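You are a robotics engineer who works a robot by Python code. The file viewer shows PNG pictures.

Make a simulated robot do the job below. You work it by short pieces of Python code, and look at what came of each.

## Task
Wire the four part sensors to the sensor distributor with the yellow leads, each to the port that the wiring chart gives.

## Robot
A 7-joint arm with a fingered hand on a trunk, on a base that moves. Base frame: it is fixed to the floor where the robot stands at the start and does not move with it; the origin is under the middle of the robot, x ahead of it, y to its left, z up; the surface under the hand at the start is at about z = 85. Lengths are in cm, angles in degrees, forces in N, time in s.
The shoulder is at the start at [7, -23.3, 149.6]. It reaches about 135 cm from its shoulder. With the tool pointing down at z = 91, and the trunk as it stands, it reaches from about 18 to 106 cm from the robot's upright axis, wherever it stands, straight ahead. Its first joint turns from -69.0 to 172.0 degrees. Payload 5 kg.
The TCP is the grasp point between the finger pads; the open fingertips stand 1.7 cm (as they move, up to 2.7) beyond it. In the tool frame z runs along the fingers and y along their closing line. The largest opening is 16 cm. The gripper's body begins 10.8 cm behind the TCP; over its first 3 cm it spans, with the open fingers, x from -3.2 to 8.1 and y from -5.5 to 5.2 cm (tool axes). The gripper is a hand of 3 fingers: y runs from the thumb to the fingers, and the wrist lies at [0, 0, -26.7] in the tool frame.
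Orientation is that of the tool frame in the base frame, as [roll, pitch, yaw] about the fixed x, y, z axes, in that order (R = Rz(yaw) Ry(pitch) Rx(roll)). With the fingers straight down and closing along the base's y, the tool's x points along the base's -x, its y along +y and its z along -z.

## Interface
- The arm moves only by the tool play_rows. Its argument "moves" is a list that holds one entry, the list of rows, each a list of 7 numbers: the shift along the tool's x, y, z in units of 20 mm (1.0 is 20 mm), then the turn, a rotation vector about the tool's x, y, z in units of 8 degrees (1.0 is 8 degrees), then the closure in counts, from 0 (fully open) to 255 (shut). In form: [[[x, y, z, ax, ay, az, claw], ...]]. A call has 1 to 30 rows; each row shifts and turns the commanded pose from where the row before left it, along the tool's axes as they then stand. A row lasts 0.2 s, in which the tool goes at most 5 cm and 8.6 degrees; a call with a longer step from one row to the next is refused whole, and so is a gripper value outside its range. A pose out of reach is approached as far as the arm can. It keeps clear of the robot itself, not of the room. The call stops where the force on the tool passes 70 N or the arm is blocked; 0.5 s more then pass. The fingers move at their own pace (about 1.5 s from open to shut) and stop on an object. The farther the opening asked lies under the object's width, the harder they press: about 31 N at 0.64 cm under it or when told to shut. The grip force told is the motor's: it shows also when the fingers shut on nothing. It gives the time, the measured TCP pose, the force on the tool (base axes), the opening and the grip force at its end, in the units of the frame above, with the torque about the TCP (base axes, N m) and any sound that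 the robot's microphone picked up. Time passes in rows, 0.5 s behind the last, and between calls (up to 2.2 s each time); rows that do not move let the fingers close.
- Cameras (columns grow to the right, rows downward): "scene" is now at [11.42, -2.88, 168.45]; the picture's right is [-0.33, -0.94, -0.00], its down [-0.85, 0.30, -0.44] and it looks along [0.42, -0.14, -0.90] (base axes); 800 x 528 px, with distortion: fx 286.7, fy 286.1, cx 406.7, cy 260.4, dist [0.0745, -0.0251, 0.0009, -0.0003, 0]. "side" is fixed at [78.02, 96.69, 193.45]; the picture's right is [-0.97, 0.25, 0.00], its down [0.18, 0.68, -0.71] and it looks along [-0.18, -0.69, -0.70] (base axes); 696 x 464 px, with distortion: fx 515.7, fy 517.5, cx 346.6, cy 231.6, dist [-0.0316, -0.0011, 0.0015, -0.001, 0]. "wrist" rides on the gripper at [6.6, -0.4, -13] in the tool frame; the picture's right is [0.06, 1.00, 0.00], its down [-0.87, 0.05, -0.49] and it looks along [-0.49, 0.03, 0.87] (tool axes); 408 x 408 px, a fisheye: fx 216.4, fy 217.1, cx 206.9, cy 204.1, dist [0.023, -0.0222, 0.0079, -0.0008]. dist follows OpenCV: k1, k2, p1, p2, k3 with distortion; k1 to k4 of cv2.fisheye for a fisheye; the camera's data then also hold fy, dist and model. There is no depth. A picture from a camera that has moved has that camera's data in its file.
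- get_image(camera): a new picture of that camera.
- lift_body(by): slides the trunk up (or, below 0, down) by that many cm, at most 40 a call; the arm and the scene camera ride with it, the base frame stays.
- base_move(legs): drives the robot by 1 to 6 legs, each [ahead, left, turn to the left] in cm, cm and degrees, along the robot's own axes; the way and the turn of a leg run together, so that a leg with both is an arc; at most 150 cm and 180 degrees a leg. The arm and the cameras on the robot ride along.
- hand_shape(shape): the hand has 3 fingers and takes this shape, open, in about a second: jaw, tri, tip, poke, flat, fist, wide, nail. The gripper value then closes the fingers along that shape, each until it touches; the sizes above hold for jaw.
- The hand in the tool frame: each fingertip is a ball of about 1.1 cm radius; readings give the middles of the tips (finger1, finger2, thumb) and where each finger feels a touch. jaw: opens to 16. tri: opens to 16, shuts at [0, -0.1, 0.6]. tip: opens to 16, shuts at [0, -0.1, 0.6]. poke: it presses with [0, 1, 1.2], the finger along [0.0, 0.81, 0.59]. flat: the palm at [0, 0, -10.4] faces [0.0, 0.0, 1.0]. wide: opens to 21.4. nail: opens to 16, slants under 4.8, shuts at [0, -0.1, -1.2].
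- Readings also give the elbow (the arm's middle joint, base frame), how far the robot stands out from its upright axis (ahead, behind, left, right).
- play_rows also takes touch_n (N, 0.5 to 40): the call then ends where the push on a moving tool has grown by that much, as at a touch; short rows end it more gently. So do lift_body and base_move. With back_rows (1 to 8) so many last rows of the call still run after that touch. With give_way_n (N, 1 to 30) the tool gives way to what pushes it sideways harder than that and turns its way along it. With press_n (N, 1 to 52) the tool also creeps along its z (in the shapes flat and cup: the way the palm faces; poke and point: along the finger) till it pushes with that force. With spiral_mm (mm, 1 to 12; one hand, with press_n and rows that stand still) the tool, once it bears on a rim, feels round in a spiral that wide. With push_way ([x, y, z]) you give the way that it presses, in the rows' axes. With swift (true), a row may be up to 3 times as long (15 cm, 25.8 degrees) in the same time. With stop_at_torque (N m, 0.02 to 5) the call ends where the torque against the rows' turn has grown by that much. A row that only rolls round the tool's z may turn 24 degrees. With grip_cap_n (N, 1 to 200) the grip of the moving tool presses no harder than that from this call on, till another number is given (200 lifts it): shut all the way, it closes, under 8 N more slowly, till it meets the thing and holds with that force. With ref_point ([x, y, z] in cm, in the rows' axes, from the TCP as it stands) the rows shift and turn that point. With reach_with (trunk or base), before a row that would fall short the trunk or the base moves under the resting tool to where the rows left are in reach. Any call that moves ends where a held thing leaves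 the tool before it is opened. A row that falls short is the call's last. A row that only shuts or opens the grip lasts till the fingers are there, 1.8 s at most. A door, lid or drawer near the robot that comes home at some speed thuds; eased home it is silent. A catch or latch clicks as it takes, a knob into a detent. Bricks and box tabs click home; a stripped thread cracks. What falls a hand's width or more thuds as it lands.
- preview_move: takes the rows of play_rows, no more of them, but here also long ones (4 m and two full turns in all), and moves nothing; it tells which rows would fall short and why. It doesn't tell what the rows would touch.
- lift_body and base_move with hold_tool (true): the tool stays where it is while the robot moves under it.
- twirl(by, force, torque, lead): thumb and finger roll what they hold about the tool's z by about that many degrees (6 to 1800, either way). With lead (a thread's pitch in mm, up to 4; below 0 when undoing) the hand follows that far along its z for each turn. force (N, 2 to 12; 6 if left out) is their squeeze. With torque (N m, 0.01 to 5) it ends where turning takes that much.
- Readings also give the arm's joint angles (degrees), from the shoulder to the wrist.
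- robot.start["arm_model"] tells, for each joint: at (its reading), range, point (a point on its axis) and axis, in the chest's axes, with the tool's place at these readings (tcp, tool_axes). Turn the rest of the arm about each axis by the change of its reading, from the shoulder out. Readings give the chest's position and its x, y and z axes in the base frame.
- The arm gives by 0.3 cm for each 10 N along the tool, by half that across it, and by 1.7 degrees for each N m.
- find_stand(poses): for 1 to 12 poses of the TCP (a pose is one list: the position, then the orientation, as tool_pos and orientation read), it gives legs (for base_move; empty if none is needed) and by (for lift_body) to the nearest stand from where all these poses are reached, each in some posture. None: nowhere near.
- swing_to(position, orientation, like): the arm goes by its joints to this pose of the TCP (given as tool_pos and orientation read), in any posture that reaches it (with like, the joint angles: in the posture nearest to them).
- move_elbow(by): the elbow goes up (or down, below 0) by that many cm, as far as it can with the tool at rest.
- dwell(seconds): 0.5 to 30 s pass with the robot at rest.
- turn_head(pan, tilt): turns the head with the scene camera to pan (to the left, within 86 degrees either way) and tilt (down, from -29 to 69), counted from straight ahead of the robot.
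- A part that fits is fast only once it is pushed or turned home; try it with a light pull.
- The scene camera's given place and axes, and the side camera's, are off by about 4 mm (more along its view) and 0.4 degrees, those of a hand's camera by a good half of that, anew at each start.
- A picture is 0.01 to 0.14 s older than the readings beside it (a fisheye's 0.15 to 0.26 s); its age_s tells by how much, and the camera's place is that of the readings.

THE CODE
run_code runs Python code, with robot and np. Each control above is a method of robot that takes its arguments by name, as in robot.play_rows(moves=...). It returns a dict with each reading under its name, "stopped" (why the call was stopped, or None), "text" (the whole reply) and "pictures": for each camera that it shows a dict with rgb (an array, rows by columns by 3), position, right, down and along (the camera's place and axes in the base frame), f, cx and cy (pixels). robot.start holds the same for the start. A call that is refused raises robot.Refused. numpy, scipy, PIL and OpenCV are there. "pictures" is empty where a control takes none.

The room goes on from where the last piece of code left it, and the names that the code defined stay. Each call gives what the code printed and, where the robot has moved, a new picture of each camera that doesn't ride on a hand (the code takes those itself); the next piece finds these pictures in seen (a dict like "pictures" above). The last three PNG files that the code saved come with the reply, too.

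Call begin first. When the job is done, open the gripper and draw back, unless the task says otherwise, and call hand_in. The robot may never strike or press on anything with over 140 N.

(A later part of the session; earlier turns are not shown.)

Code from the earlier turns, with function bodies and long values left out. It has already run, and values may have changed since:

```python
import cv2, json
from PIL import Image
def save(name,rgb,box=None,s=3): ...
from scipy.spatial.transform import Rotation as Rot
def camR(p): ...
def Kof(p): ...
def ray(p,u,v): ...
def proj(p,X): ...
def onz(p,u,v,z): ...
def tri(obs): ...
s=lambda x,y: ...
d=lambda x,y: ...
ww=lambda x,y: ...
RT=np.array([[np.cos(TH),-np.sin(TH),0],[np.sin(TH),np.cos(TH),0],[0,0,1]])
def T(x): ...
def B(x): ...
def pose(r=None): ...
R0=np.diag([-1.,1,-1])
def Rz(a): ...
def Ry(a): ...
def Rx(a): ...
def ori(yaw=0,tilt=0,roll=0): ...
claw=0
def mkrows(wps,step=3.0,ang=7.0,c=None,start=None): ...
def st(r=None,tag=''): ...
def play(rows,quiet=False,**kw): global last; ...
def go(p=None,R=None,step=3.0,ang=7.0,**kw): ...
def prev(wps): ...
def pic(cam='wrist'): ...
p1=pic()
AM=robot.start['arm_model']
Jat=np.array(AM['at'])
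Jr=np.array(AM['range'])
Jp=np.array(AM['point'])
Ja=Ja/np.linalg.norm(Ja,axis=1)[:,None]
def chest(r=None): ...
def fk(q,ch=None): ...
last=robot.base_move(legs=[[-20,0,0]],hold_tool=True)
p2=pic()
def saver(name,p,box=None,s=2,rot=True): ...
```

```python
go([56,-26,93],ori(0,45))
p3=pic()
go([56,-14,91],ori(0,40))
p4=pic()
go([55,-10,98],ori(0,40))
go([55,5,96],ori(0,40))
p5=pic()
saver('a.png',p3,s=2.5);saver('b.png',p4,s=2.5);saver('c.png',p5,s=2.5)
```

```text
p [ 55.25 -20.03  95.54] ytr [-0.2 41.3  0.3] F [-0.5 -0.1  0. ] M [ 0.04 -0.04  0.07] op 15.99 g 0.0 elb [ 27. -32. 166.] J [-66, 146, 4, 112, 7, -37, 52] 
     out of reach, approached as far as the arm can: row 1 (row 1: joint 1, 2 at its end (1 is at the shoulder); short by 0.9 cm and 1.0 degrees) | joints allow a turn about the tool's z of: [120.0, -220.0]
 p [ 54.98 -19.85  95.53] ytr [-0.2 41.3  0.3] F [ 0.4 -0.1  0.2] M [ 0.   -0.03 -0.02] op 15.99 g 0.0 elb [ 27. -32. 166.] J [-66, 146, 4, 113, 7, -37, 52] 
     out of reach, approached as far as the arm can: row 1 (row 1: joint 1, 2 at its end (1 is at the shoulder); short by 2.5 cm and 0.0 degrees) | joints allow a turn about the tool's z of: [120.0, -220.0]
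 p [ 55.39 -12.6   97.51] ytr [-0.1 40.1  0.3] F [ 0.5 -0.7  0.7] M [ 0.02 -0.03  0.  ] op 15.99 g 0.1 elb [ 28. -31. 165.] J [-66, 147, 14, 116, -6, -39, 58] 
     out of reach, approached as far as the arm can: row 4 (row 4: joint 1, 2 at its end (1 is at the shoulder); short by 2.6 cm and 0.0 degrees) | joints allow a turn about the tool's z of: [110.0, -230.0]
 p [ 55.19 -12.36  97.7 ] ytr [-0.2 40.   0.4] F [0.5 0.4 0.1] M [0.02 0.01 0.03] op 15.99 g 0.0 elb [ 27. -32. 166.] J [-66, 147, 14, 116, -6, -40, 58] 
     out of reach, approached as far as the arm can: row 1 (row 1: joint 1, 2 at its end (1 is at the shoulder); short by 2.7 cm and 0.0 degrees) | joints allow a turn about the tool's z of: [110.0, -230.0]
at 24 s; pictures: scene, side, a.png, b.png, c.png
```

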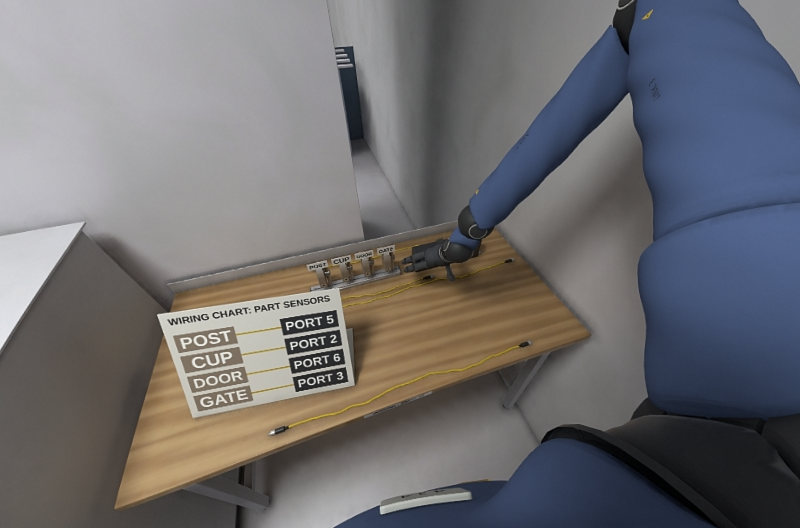

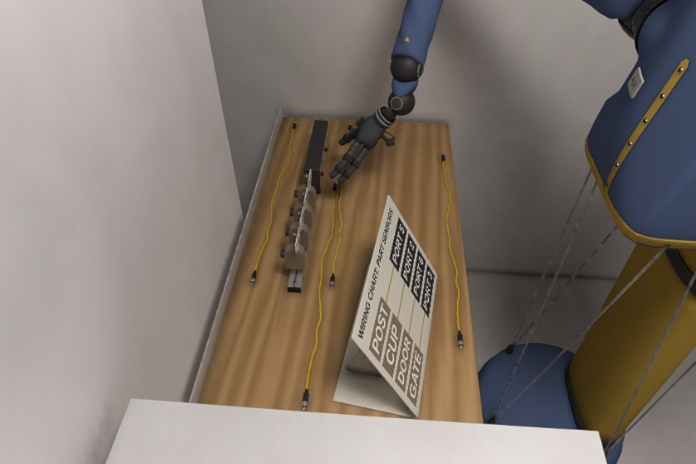

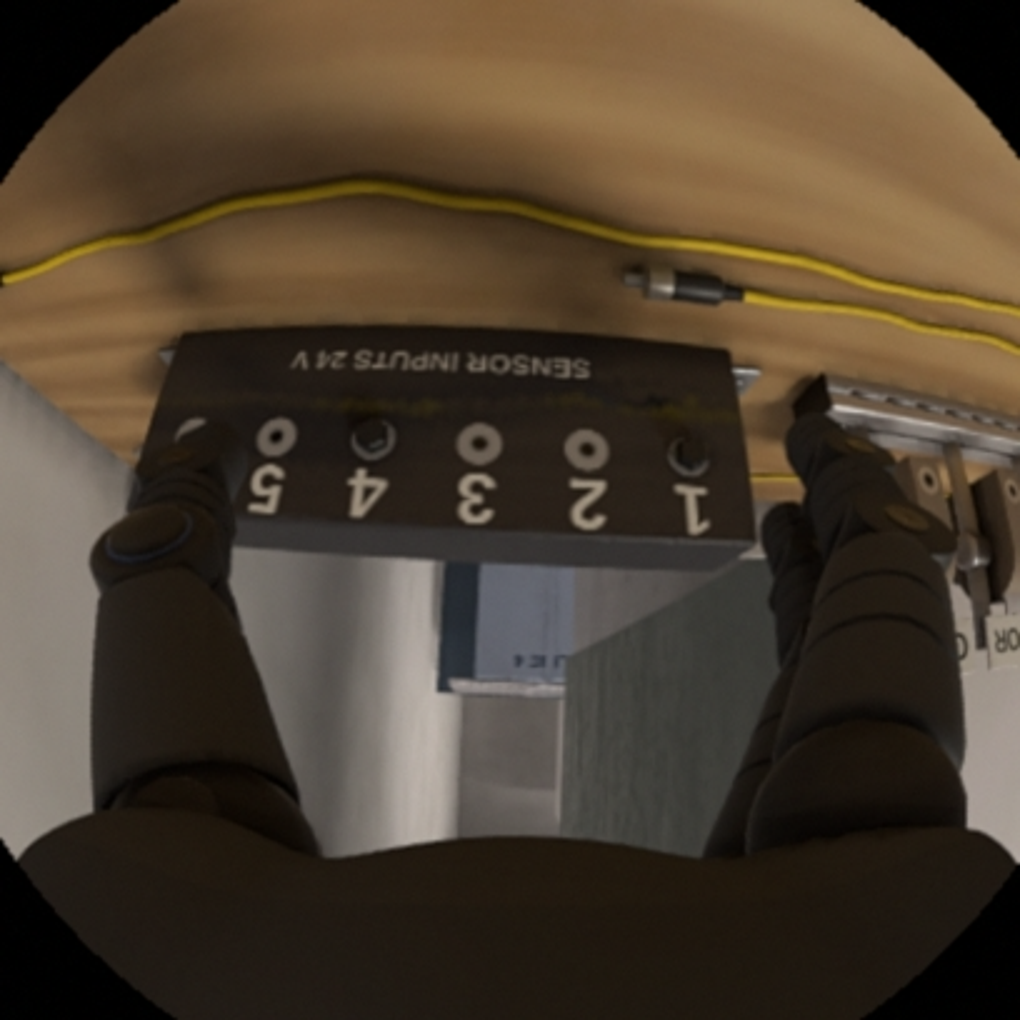

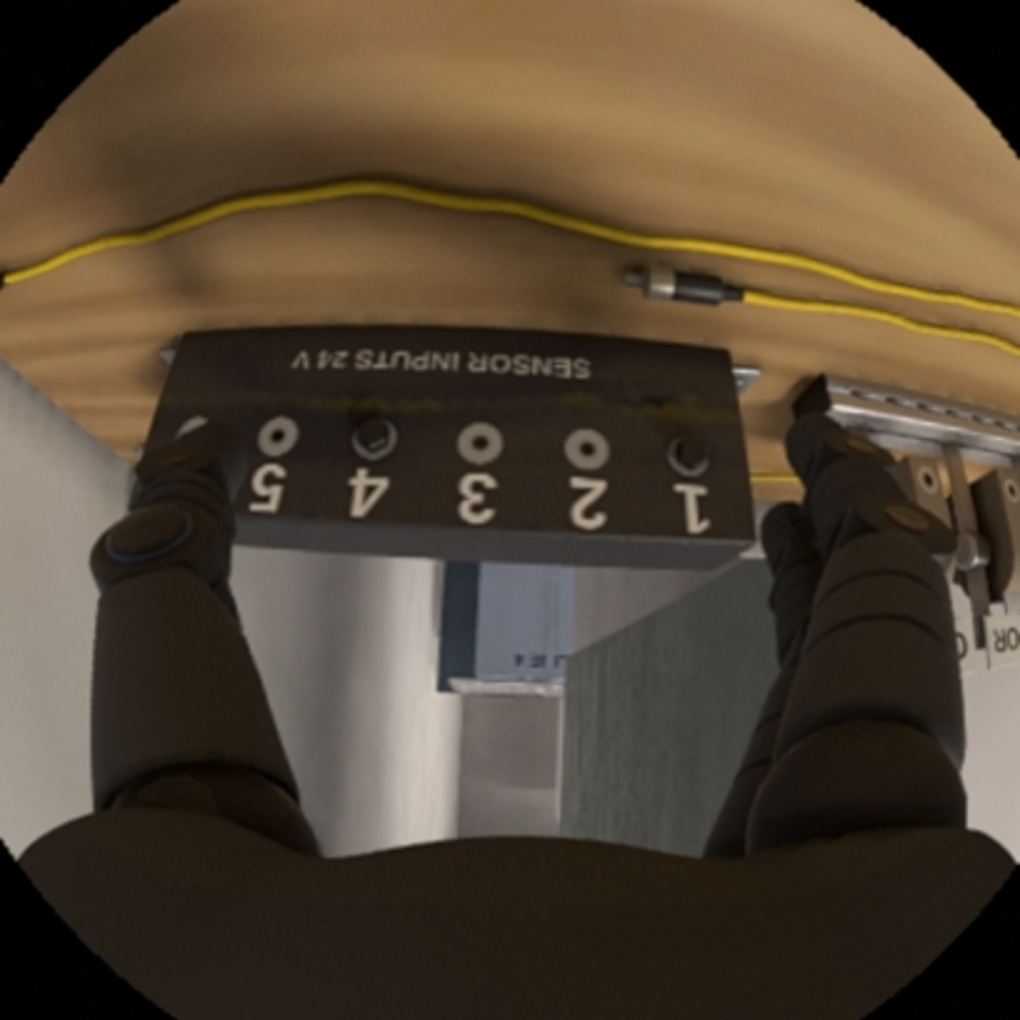

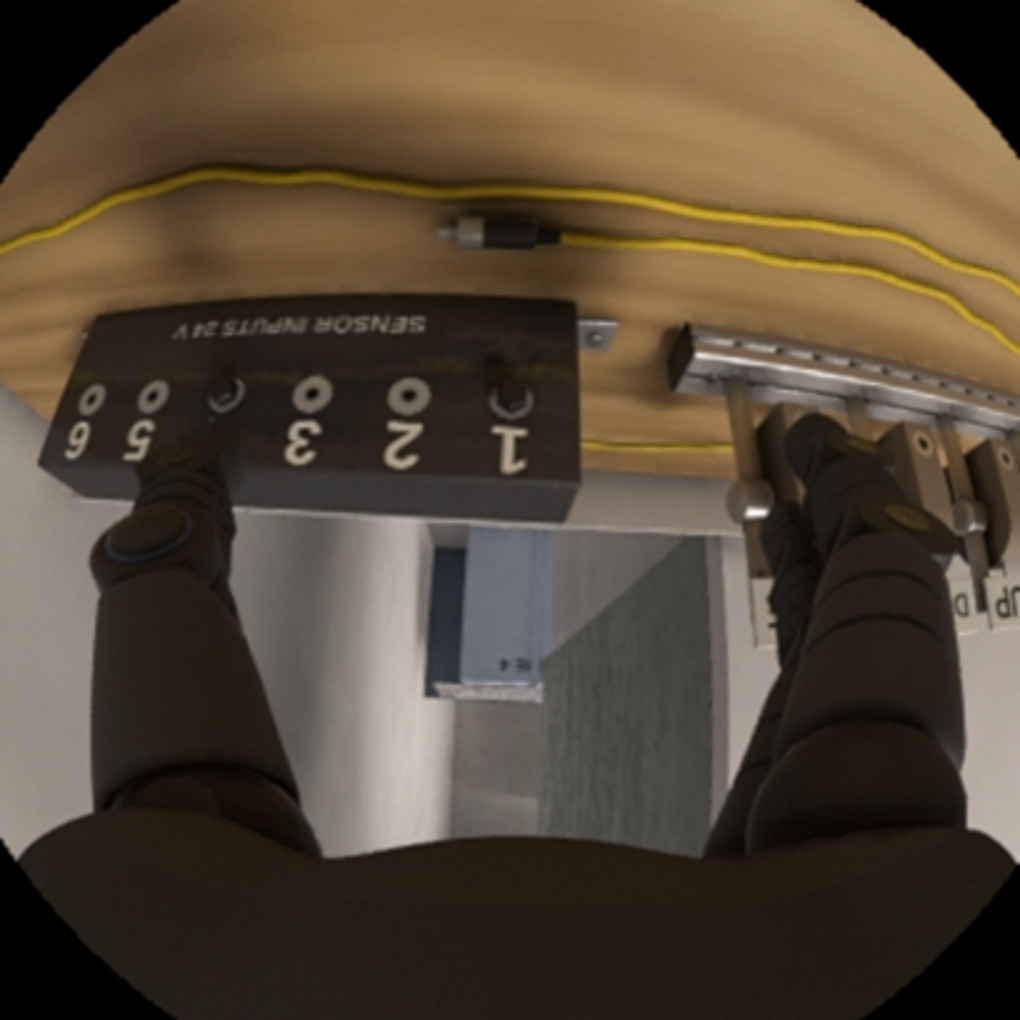

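```python
from scipy.optimize import least_squares
def ik(p,R,q0,ch=None,elbY=-42):
    def f(q):
        P,Q,pts=fk(q,ch)
        m=np.minimum(q-Jr[:,0],Jr[:,1]-q)
        return np.r_[(P-p)*3,Rot.from_matrix(Q@R.T).as_rotvec(degrees=True)*2,np.maximum(0,30-m)*0.02,max(0,elbY-pts[3][1])*0.2,(q-q0)*0.002]
    s_=least_squares(f,np.clip(q0,Jr[:,0]+1,Jr[:,1]-1),bounds=(Jr[:,0],Jr[:,1]),max_nfev=40)
    q=s_.x;P,Q,pts=fk(q,ch)
    return q,np.linalg.norm(P-p),np.minimum(q-Jr[:,0],Jr[:,1]-q).min(),pts[3]
cp,cR=chest()
print(cp)
tests={'port6':([58,-34,92],ori(0,0)),'port2t':([58,-17,92],ori(0,30)),'sens':([60,20,92],ori(0,0)),'sens_t':([60,20,92],ori(0,30)),'Ar':([55,-47,86],ori(-90,0)),'Al':([55,26,86],ori(90,0)),'Bl':([57,60,86],ori(90,0)),'backr':([76,-47,86],ori(-90,0)),'backl':([76,26,86],ori(90,0)),'fr':([21,-31,86],ori(-90,0)),'fl':([21,42,86],ori(90,0))}
for dx,dy,dz in [(0,0,-20),(0,0,-30),(8,0,-25),(0,15,-25)]:
    print(dx,dy,dz)
    for k,(p,R) in tests.items():
        yaw=Rot.from_matrix(R@R0.T).as_euler('ZYX',degrees=True)[0]
        q,e,m,el=ik(np.array(p,float),R,np.array([-30,130,0,110,0,0,60-yaw]),(cp+[dx,dy,dz],cR))
        print('  ',k,q.round(0),round(e,1),round(m),el.round(0))
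```

```text
[-23.46  21.04 149.69]
0 0 -20
   port6 [-58. 136.  26.  85. -52.  26.  37.] 0.0 8 [ 20. -39. 149.]
   port2t [-55. 133.  29. 113. -34. -16.  56.] 0.0 11 [ 17. -41. 150.]
   sens [-66. 147.  57. 107. -52.  11.  73.] 11.7 0 [ 28. -30. 148.]
   sens_t [-66. 147.  54. 116. -45. -20.  75.] 9.2 0 [ 28. -30. 147.]
   Ar [-60. 133.  16.  79. -43.  29. 120.] 0.0 6 [ 19. -42. 146.]
   Al [-66. 147.  53. 113. -45.   7. -12.] 15.6 0 [ 28. -30. 147.]
   Bl [-66. 147.  60. 118. -35.   5.  -4.] 38.6 0 [ 28. -30. 148.]
   backr [-66. 147.   7.  61. -22.  42. 135.] 6.6 0 [ 28. -32. 146.]
   backl [-66. 147.  51. 100. -40.  11. -21.] 23.2 0 [ 28. -30. 147.]
   fr [-32. 135. -17. 132. -25.  -1. 138.] 0.0 12 [  7. -42. 161.]
   fl [-66. 147.  60. 140. -43.  -1.  11.] 22.5 0 [ 28. -30. 148.]
0 0 -30
   port6 [-50. 137.  26.  86. -58.  31.  35.] 0.0 10 [ 17. -39. 144.]
   port2t [-45. 132.  30. 115. -41.  -9.  57.] 0.0 15 [ 13. -42. 145.]
   sens [-66. 147.  66. 104. -63.  15.  72.] 9.3 0 [ 28. -29. 138.]
   sens_t [-66. 147.  65. 115. -58. -16.  77.] 6.3 0 [ 28. -29. 138.]
   Ar [-51. 133.  16.  80. -51.  32. 117.] 0.0 14 [ 16. -42. 141.]
   Al [-66. 147.  63. 112. -55.  11. -11.] 12.3 0 [ 28. -29. 138.]
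   Bl [-66. 147.  67. 117. -40.   8.  -2.] 35.0 0 [ 28. -29. 138.]
   backr [-66. 147.  15.  53. -38.  49. 122.] 3.5 0 [ 28. -31. 136.]
   backl [-66. 147.  59.  98. -48.  13. -22.] 19.7 0 [ 28. -30. 138.]
   fr [-16. 135. -18. 135. -35.   8. 138.] 0.0 9 [ -3. -42. 156.]
   fl [-66. 147.  71. 140. -51.   6.  17.] 19.1 0 [ 28. -29. 139.]
8 0 -25
   port6 [-45. 133.  19.  98. -52.  24.  40.] 0.0 14 [ 21. -42. 150.]
   port2t [-42. 132.  20. 125. -34. -17.  60.] 0.0 15 [ 20. -42. 151.]
   sens [-66. 147.  63. 112. -60.  12.  79.] 8.0 0 [ 36. -29. 143.]
   sens_t [-66. 147.  61. 124. -56. -21.  84.] 6.4 0 [ 36. -29. 143.]
   Ar [-45. 134.   1.  92. -36.  28. 125.] 0.0 13 [ 21. -42. 150.]
   Al [-66. 147.  59. 119. -52.   7.  -6.] 12.0 0 [ 36. -30. 143.]
   Bl [-66. 147.  64. 122. -38.   6.   1.] 35.1 0 [ 36. -29. 143.]
   backr [-66. 147.   8.  59. -31.  48. 128.] 0.2 0 [ 36. -32. 141.]
   backl [-66. 147.  56. 103. -47.  11. -18.] 18.0 0 [ 36. -30. 143.]
   fr [-18. 135. -29. 141. -26.  -2. 135.] 0.0 3 [  6. -42. 160.]
   fl [-66. 147.  66. 144. -46.   3.  19.] 21.5 0 [ 36. -29. 143.]
0 15 -25
   port6 [-55. 134.  20.  72. -54.  35.  23.] 0.0 11 [ 18. -26. 145.]
   port2t [-43. 123.  20. 107. -34.  -6.  41.] 0.0 23 [  7. -33. 145.]
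   sens [-66. 147.  57.  98. -64.  16.  64.] 3.4 0 [ 28. -15. 143.]
   sens_t [-64. 147.  52. 113. -53. -18.  75.] 0.0 0 [ 28. -15. 144.]
   Ar [-60. 133.   8.  62. -40.  43. 110.] 0.0 6 [ 18. -27. 141.]
   Al [-66. 147.  54. 107. -56.  11. -18.] 5.9 0 [ 28. -15. 142.]
   Bl [-66. 147.  61. 115. -43.   7.  -6.] 26.1 0 [ 28. -14. 143.]
   backr [-66. 147.  -7.  52.  -8.  51. 140.] 8.3 0 [ 27. -18. 140.]
   backl [-66. 147.  51.  92. -48.  15. -29.] 14.2 0 [ 28. -15. 142.]
   fr [ -5. 118. -28. 120. -49.   9. 117.] 0.0 24 [-12. -37. 149.]
   fl [-66. 147.  63. 141. -53.   1.  14.] 11.1 0 [ 28. -14. 143.]
at 24 s; pictures: none, as the robot has not moved
```

```python
import time, itertools
def rodr(a,t):
    K=np.array([[0,-a[2],a[1]],[a[2],0,-a[0]],[-a[1],a[0],0]]); return np.eye(3)+np.sin(t)*K+(1-np.cos(t))*K@K
TCP0=np.array(AM['tcp']);TAX=np.array(AM['tool_axes']).T
def fkj(q,ch):
    cp,cR=ch;R=cR.copy();t=cp.copy();pts=[];ax=[]
    for i in range(7):
        pts.append(R@Jp[i]+t);ax.append(R@Ja[i])
        Ri=rodr(Ja[i],np.radians(q[i]-Jat[i])); t=R@(Jp[i]-Ri@Jp[i])+t; R=R@Ri
    P=R@TCP0+t;pts=np.array(pts);ax=np.array(ax)
    return P,R@TAX,pts,np.vstack([np.cross(ax,P-pts).T,ax.T*30])*np.pi/180
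def ik(p,R,q0,ch,n=40):
    q=np.array(q0,float)
    for it in range(n):
        P,Q,pts,J=fkj(q,ch)
        E=R@Q.T; e=np.r_[p-P,30*cv2.Rodrigues(E)[0].ravel()]
        Ji=J.T@np.linalg.inv(J@J.T+1e-3*np.eye(6))
        g=np.exp(-(q-Jr[:,0])/12)-np.exp(-(Jr[:,1]-q)/12)
        dq=Ji@e+(np.eye(7)-Ji@J)@g*(12 if it<n-4 else 0)
        dq*=min(1,15/max(1e-9,abs(dq).max()))
        q=np.clip(q+dq,Jr[:,0],Jr[:,1])
    P,Q,pts,J=fkj(q,ch)
    err=np.linalg.norm(P-p)
    return q,err,np.minimum(q-Jr[:,0],Jr[:,1]-q).min()-err*3,pts[3]
def stand(x,y,h,z): return (np.array([x,y,z],float)+Rz(h)@[0.4,-0.9,0],Rz(h))
def ev(s_,keys,show=False):
    ms=[];ey=[]
    for k in keys:
        p,R=tests[k];yaw=Rot.from_matrix(R@R0.T).as_euler('ZYX',degrees=True)[0]
        q,e,m,el=ik(np.array(p,float),R,[-30,125,20,110,-30,0,60-yaw+s_[2]],stand(*s_),25)
        ms.append(m);ey.append(el[1])
        if show: print('  ',k,q.round(0),round(e,1),round(m),el.round(0))
    return min(ms),min(ey)
t0=time.time();res=[]
for s_ in itertools.product([-20,-10],[10,25,40],[15,30,45,60],[115,130,145]):
    res.append((ev(s_,['port6','sens','Al','Ar']),s_))
res.sort(reverse=True)
for x in res[:12]: print(np.round(x[0]),x[1])
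print(time.time()-t0)
ev(res[0][1],tests,True)
```

```text
[ 21. -31.] (-20, 25, 45, 130)
[ 21. -22.] (-20, 40, 30, 115)
[ 20. -24.] (-20, 40, 30, 130)
[ 20. -18.] (-20, 40, 45, 130)
[ 15. -17.] (-20, 40, 45, 115)
[ 13. -46.] (-20, 10, 45, 115)
[ 13. -26.] (-20, 25, 60, 130)
[ 13. -37.] (-20, 25, 30, 115)
[ 12. -38.] (-10, 25, 30, 115)
[ 12. -37.] (-20, 10, 60, 130)
[ 12. -30.] (-20, 25, 45, 115)
[ 12. -25.] (-10, 40, 30, 130)
5.160353183746338
   port6 [ 24. 126. -84. 100. -32.  25.  35.] 0.0 21 [ 27. -29. 158.]
   port2t [ 33. 130. -89. 127. -13. -17.  41.] 0.0 17 [ 20. -32. 158.]
   sens [-23. 118.  -4. 119. -53.   9.  82.] 0.0 25 [ 46. -12. 153.]
   sens_t [-25. 117.  -5. 135. -53. -33.  94.] 0.0 9 [ 47. -13. 152.]
   Ar [ 27. 121. -99.  88. -22.  29. 119.] 0.0 26 [ 28. -31. 153.]
   Al [-40. 120.   8. 123. -48.   2.   1.] 0.0 21 [ 51.  -6. 150.]
   Bl [-66. 147.  38.  99. -49.  15.  17.] 0.3 -1 [ 54.  25. 148.]
   backr [  6. 105. -73.  57. -33.  45. 115.] 0.0 42 [ 40. -26. 142.]
   backl [-50. 126.  10.  95. -43.  20. -12.] 0.0 16 [ 53.   1. 150.]
   fr [  29.  138. -121.  131.   -8.   -0.  112.] 0.0 9 [ 14. -30. 164.]
   fl [-66. 147.  45. 144. -54. -15.  59.] 4.6 -14 [ 54.  25. 148.]
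at 24 s; pictures: none, as the robot has not moved
```

```python
go([48,-18,108],ori(0,10))
def rob():
    x,y,h=last['robot x, y, heading']; q=T([x,y,0]); return np.array([q[0],q[1],h+18.5,last['chest position'][2]])
def base_to(x,y,h,hold=True):
    global last
    c=rob(); d_=Rz(-c[2])@np.array([x-c[0],y-c[1],0]); legs=[]
    if np.linalg.norm(d_)>0.8: legs.append([float(d_[0]),float(d_[1]),0])
    if abs(h-c[2])>0.8: legs.append([0,0,float(h-c[2])])
    if legs: last=robot.base_move(legs=legs,hold_tool=hold)
    st(tag='base'); print('   stand',rob())
base_to(-21,28,42)
last=robot.lift_body(by=-18,hold_tool=True); st(); print(rob())
last=robot.turn_head(pan=-55,tilt=40)
```

```text
p [ 47.93 -18.03 107.92] ytr [ 0.1 10.1 -0.3] F [ 0.4 -0.7  0.1] M [0.   0.02 0.01] op 15.99 g 0.1 elb [ 19. -38. 174.] J [-51, 139, 21, 115, -38, 1, 61] 
     joints allow a turn about the tool's z of: [120.0, -230.0]
base p [ 47.87 -18.15 108.01] ytr [ 0.2  9.5 -0.1] F [ 0.8  0.1 -1.2] M [ 0.02 -0.02 -0.03] op 15.99 g 0.0 elb [ 24. -23. 182.] J [15, 130, -80, 126, -16, -1, 46] 
   stand [-20.66  28.23  41.9  149.8 ]
 p [ 47.79 -18.19 108.02] ytr [ 0.2  9.6 -0.1] F [ 0.1 -0.2 -0.1] M [0.03 0.   0.  ] op 15.99 g 0.0 elb [ 11. -20. 174.] J [21, 147, -72, 128, -26, 16, 47] 
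[-20.66  28.23  41.9  131.76]
at 41 s; pictures: scene, side
```

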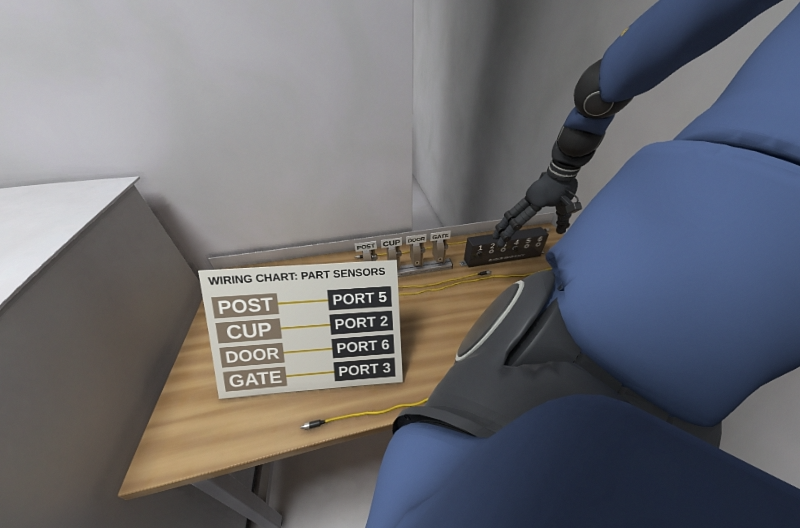

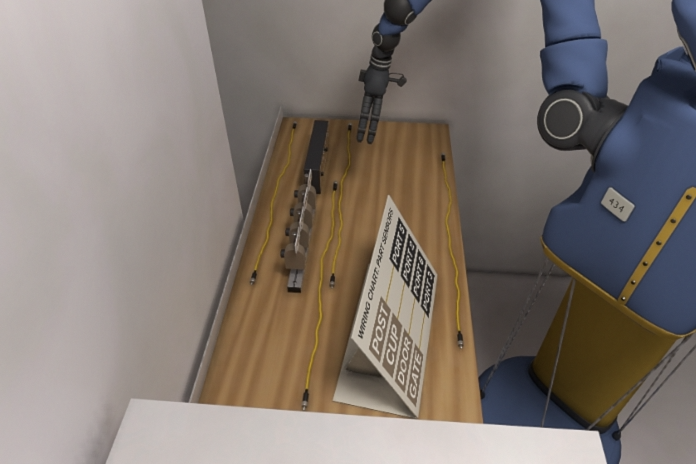

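```python
last=robot.move_elbow(by=-8); st()
CAL=[p2,p3,p5]
def shot(p,R):
    go(p,R); robot.dwell(seconds=0.5); q=pic(); CAL.append(q); return q
a=shot([55,-30,94],ori(0,40))
b=shot([55,-24,92],ori(0,10))
go([54,-10,98],ori(0,30))
c=shot([55,1,94],ori(0,40))
e=shot([56,9,93],ori(0,30))
save('a.png',np.hstack([a['rgb'],b['rgb']]),s=2);saver('b.png',c,s=2.5);saver('c.png',e,s=2.5)
```

```text
p [ 47.72 -18.26 107.88] ytr [ 0.2  9.6 -0. ] F [-0.3  0.1 -0.8] M [ 0.02 -0.02 -0.02] op 15.99 g 0.0 elb [  6. -29. 166.] J [38, 143, -69, 128, -45, 14, 44] 
 p [ 55.06 -29.86  93.91] ytr [-0.  40.1  0.1] F [ 0.7 -0.4  0.9] M [-0.01 -0.03 -0.04] op 15.99 g 0.0 elb [  0. -38. 150.] J [62, 138, -106, 120, -11, -12, 18] 
     joints allow a turn about the tool's z of: [170.0, -200.0]
 p [ 55.   -24.    92.08] ytr [-0.2  9.8 -0.1] F [ 0.9 -1.1 -0.1] M [0.   0.02 0.04] op 15.99 g 0.0 elb [ 15. -34. 153.] J [45, 126, -84, 114, -43, 5, 36] 
     joints allow a turn about the tool's z of: [140.0, -220.0]
 p [54.06 -9.93 98.03] ytr [ 0.4 30.1 -0.1] F [ 0.1  0.4 -0.2] M [-0.02  0.   -0.03] op 15.99 g 0.0 elb [ 11. -35. 154.] J [50, 130, -82, 135, -36, -20, 45] 
     joints allow a turn about the tool's z of: [130.0, -220.0]
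 p [55.04  0.76 93.99] ytr [-0.5 40.   0.3] F [-0.3  0.1 -0.5] M [-0.02 -0.04  0.  ] op 15.99 g 0.0 elb [ 21. -35. 147.] J [51, 118, -85, 141, -33, -45, 50] 
     joints allow a turn about the tool's z of: [120.0, -220.0]
 p [55.91  9.26 93.1 ] ytr [ 0.2 30.4  0.1] F [ 0.2 -0.3  0.1] M [ 0.01 -0.01  0.02] op 15.99 g 0.1 elb [ 31. -30. 140.] J [47, 104, -66, 138, -63, -37, 74] 
     joints allow a turn about the tool's z of: [100.0, -240.0]
at 54 s; pictures: scene, side, a.png, b.png, c.png
```

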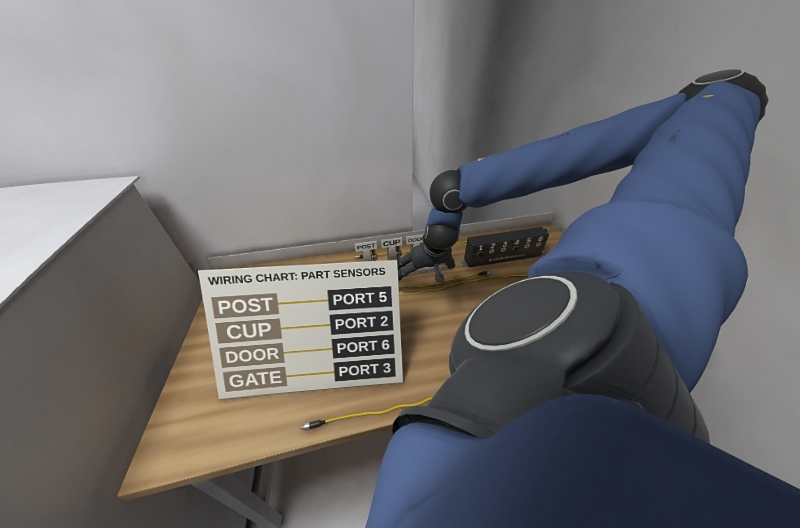

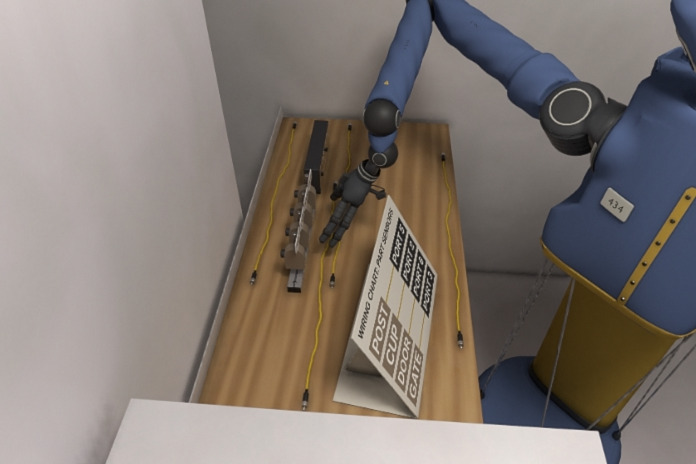

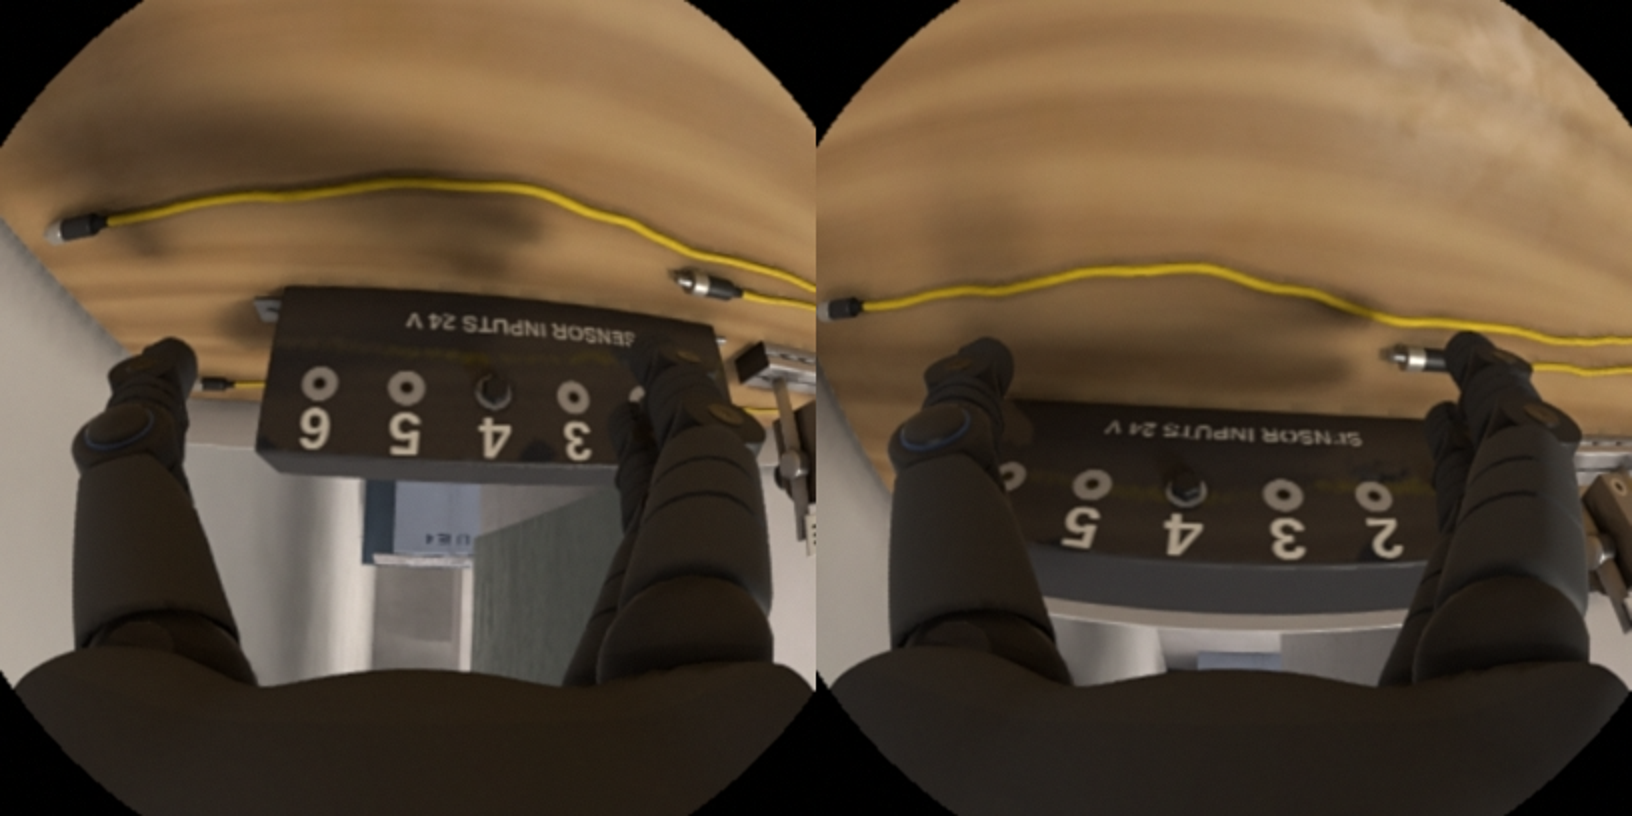

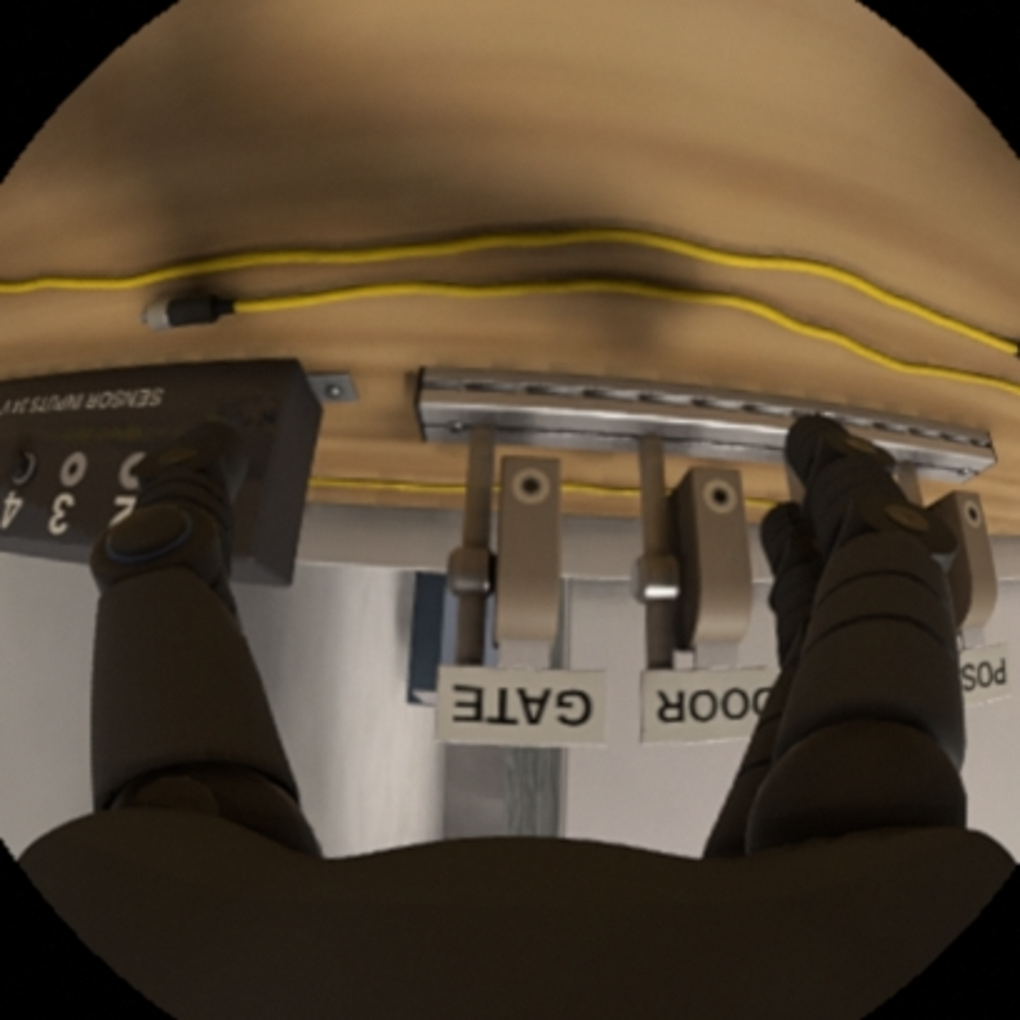

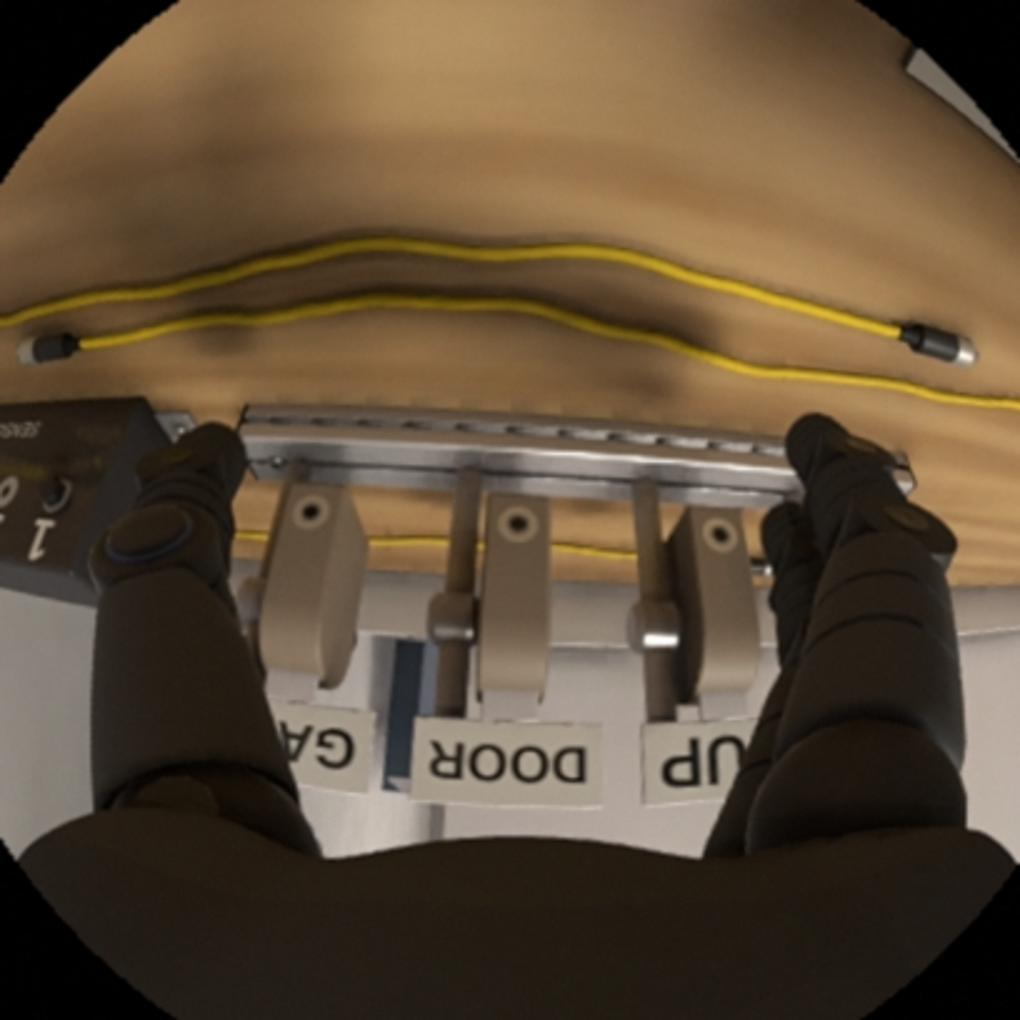

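```python
f1=shot([57,8,96],ori(15,15))
f2=shot([55,4,94],ori(-25,15))
f3=shot([56,4,102],ori(0,0))
f4=shot([54,-14,94],ori(-30,25))
f5=shot([53,-28,96],ori(25,20))
go([50,-15,100],ori(0,0))
ims=[]
for sh in ['tip','nail']:
    last=robot.hand_shape(shape=sh); print(sh,last['fingertips'],last['opening'])
    for c in [0,150,200,220,240,255]:
        claw=c; play([[0,0,0,0,0,0,c]]*2,quiet=True); print(c,last['fingertips'],last['opening'],last['gripper_force'])
        if c in (150,220,255): ims.append(pic()['rgb'])
    claw=0
save('a.png',np.vstack([np.hstack(ims[:3]),np.hstack(ims[3:])]),s=1.3)
save('b.png',np.vstack([np.hstack([f1['rgb'],f2['rgb'],f3['rgb']]),np.hstack([f4['rgb'],f5['rgb'],f5['rgb']*0])]),s=1.3)
```

```text
p [57.05  8.02 96.02] ytr [14.9 14.7 -0. ] F [0.8 0.4 0. ] M [-0.01  0.02 -0.02] op 15.99 g 0.2 elb [ 30. -31. 141.] J [50, 106, -60, 130, -68, -10, 53] 
     joints allow a turn about the tool's z of: [120.0, -220.0]
 p [54.95  3.88 93.89] ytr [-25.   15.2  -0.2] F [-0.4 -1.4  0.2] M [ 0.04 -0.02  0.01] op 15.99 g 0.2 elb [ 32. -30. 142.] J [42, 105, -55, 132, -76, -15, 98] 
     joints allow a turn about the tool's z of: [70.0, -270.0]
 p [ 55.97   3.9  102.14] ytr [ 0.2 -0.3  0.2] F [-0.2  0.3 -1.3] M [ 0.01  0.   -0.02] op 15.99 g 0.0 elb [ 31. -28. 151.] J [27, 113, -38, 123, -72, 12, 64] 
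     joints allow a turn about the tool's z of: [110.0, -240.0]
 p [ 53.99 -13.89  93.91] ytr [-30.1  25.2   0.1] F [ 1.1 -0.3  0.3] M [0.01 0.03 0.02] op 15.99 g 0.0 elb [ 21. -31. 156.] J [35, 124, -73, 131, -46, -24, 84] 
     joints allow a turn about the tool's z of: [90.0, -260.0]
 p [ 53.23 -28.07  96.04] ytr [25.  20.4 -0.1] F [-0.4  0.1 -0.1] M [0.03 0.01 0.04] op 15.99 g 0.1 elb [ 10. -32. 160.] J [39, 135, -92, 114, -19, 14, 8] 
     joints allow a turn about the tool's z of: [180.0, -200.0]
 p [ 50.03 -14.88  99.88] ytr [-0.1 -0.4 -0.1] F [-0.8 -0.6  0. ] M [-0.01  0.01  0.06] op 15.99 g 0.0 elb [ 19. -27. 164.] J [26, 132, -65, 122, -46, 16, 48] 
     joints allow a turn about the tool's z of: [130.0, -230.0]
tip [[1.54, 9.0, 0.59], [-1.47, 9.0, 0.59], [0.0, -9.25, 0.5]] 15.99
0 [[1.54, 9.0, 0.59], [-1.47, 9.0, 0.59], [0.0, -9.25, 0.5]] 15.99 0.0
150 [[1.54, 4.31, 0.68], [-1.48, 4.25, 0.71], [0.0, -4.57, 0.53]] 6.38 0.1
200 [[1.4, 2.68, 0.7], [-1.47, 2.67, 0.52], [0.01, -2.8, 0.59]] 3.52 0.0
220 [[1.51, 2.11, 0.62], [-1.49, 2.08, 0.63], [0.02, -2.35, 0.52]] 2.06 0.0
240 [[1.48, 1.48, 0.64], [-1.44, 1.38, 0.64], [-0.06, -1.33, 0.41]] 0.87 0.0
255 [[1.52, 0.22, 0.43], [-1.46, 0.28, 0.46], [0.03, -0.46, 0.17]] 0.01 30.8
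nail [[1.52, 8.39, 0.92], [-1.54, 8.4, 0.87], [0.08, -8.52, 0.74]] 15.95
0 [[1.46, 8.97, 0.71], [-1.5, 9.01, 0.75], [0.0, -9.26, 0.47]] 16.02 0.0
150 [[1.53, 4.04, 0.19], [-1.46, 4.12, 0.16], [-0.02, -4.33, 0.2]] 6.67 0.0
200 [[1.43, 2.69, -1.21], [-1.41, 2.76, -1.23], [-0.03, -3.03, -1.29]] 3.44 0.1
220 [[1.48, 2.07, -1.15], [-1.56, 2.11, -1.08], [0.03, -2.34, -1.3]] 2.06 0.1
240 [[1.51, 1.32, -1.33], [-1.47, 1.29, -1.36], [-0.01, -1.52, -1.42]] 0.95 0.0
255 [[1.57, 0.45, -1.4], [-1.48, 0.35, -1.47], [-0.07, -0.39, -1.71]] 0.02 31.3
at 86 s; pictures: scene, side, a.png, b.png
```

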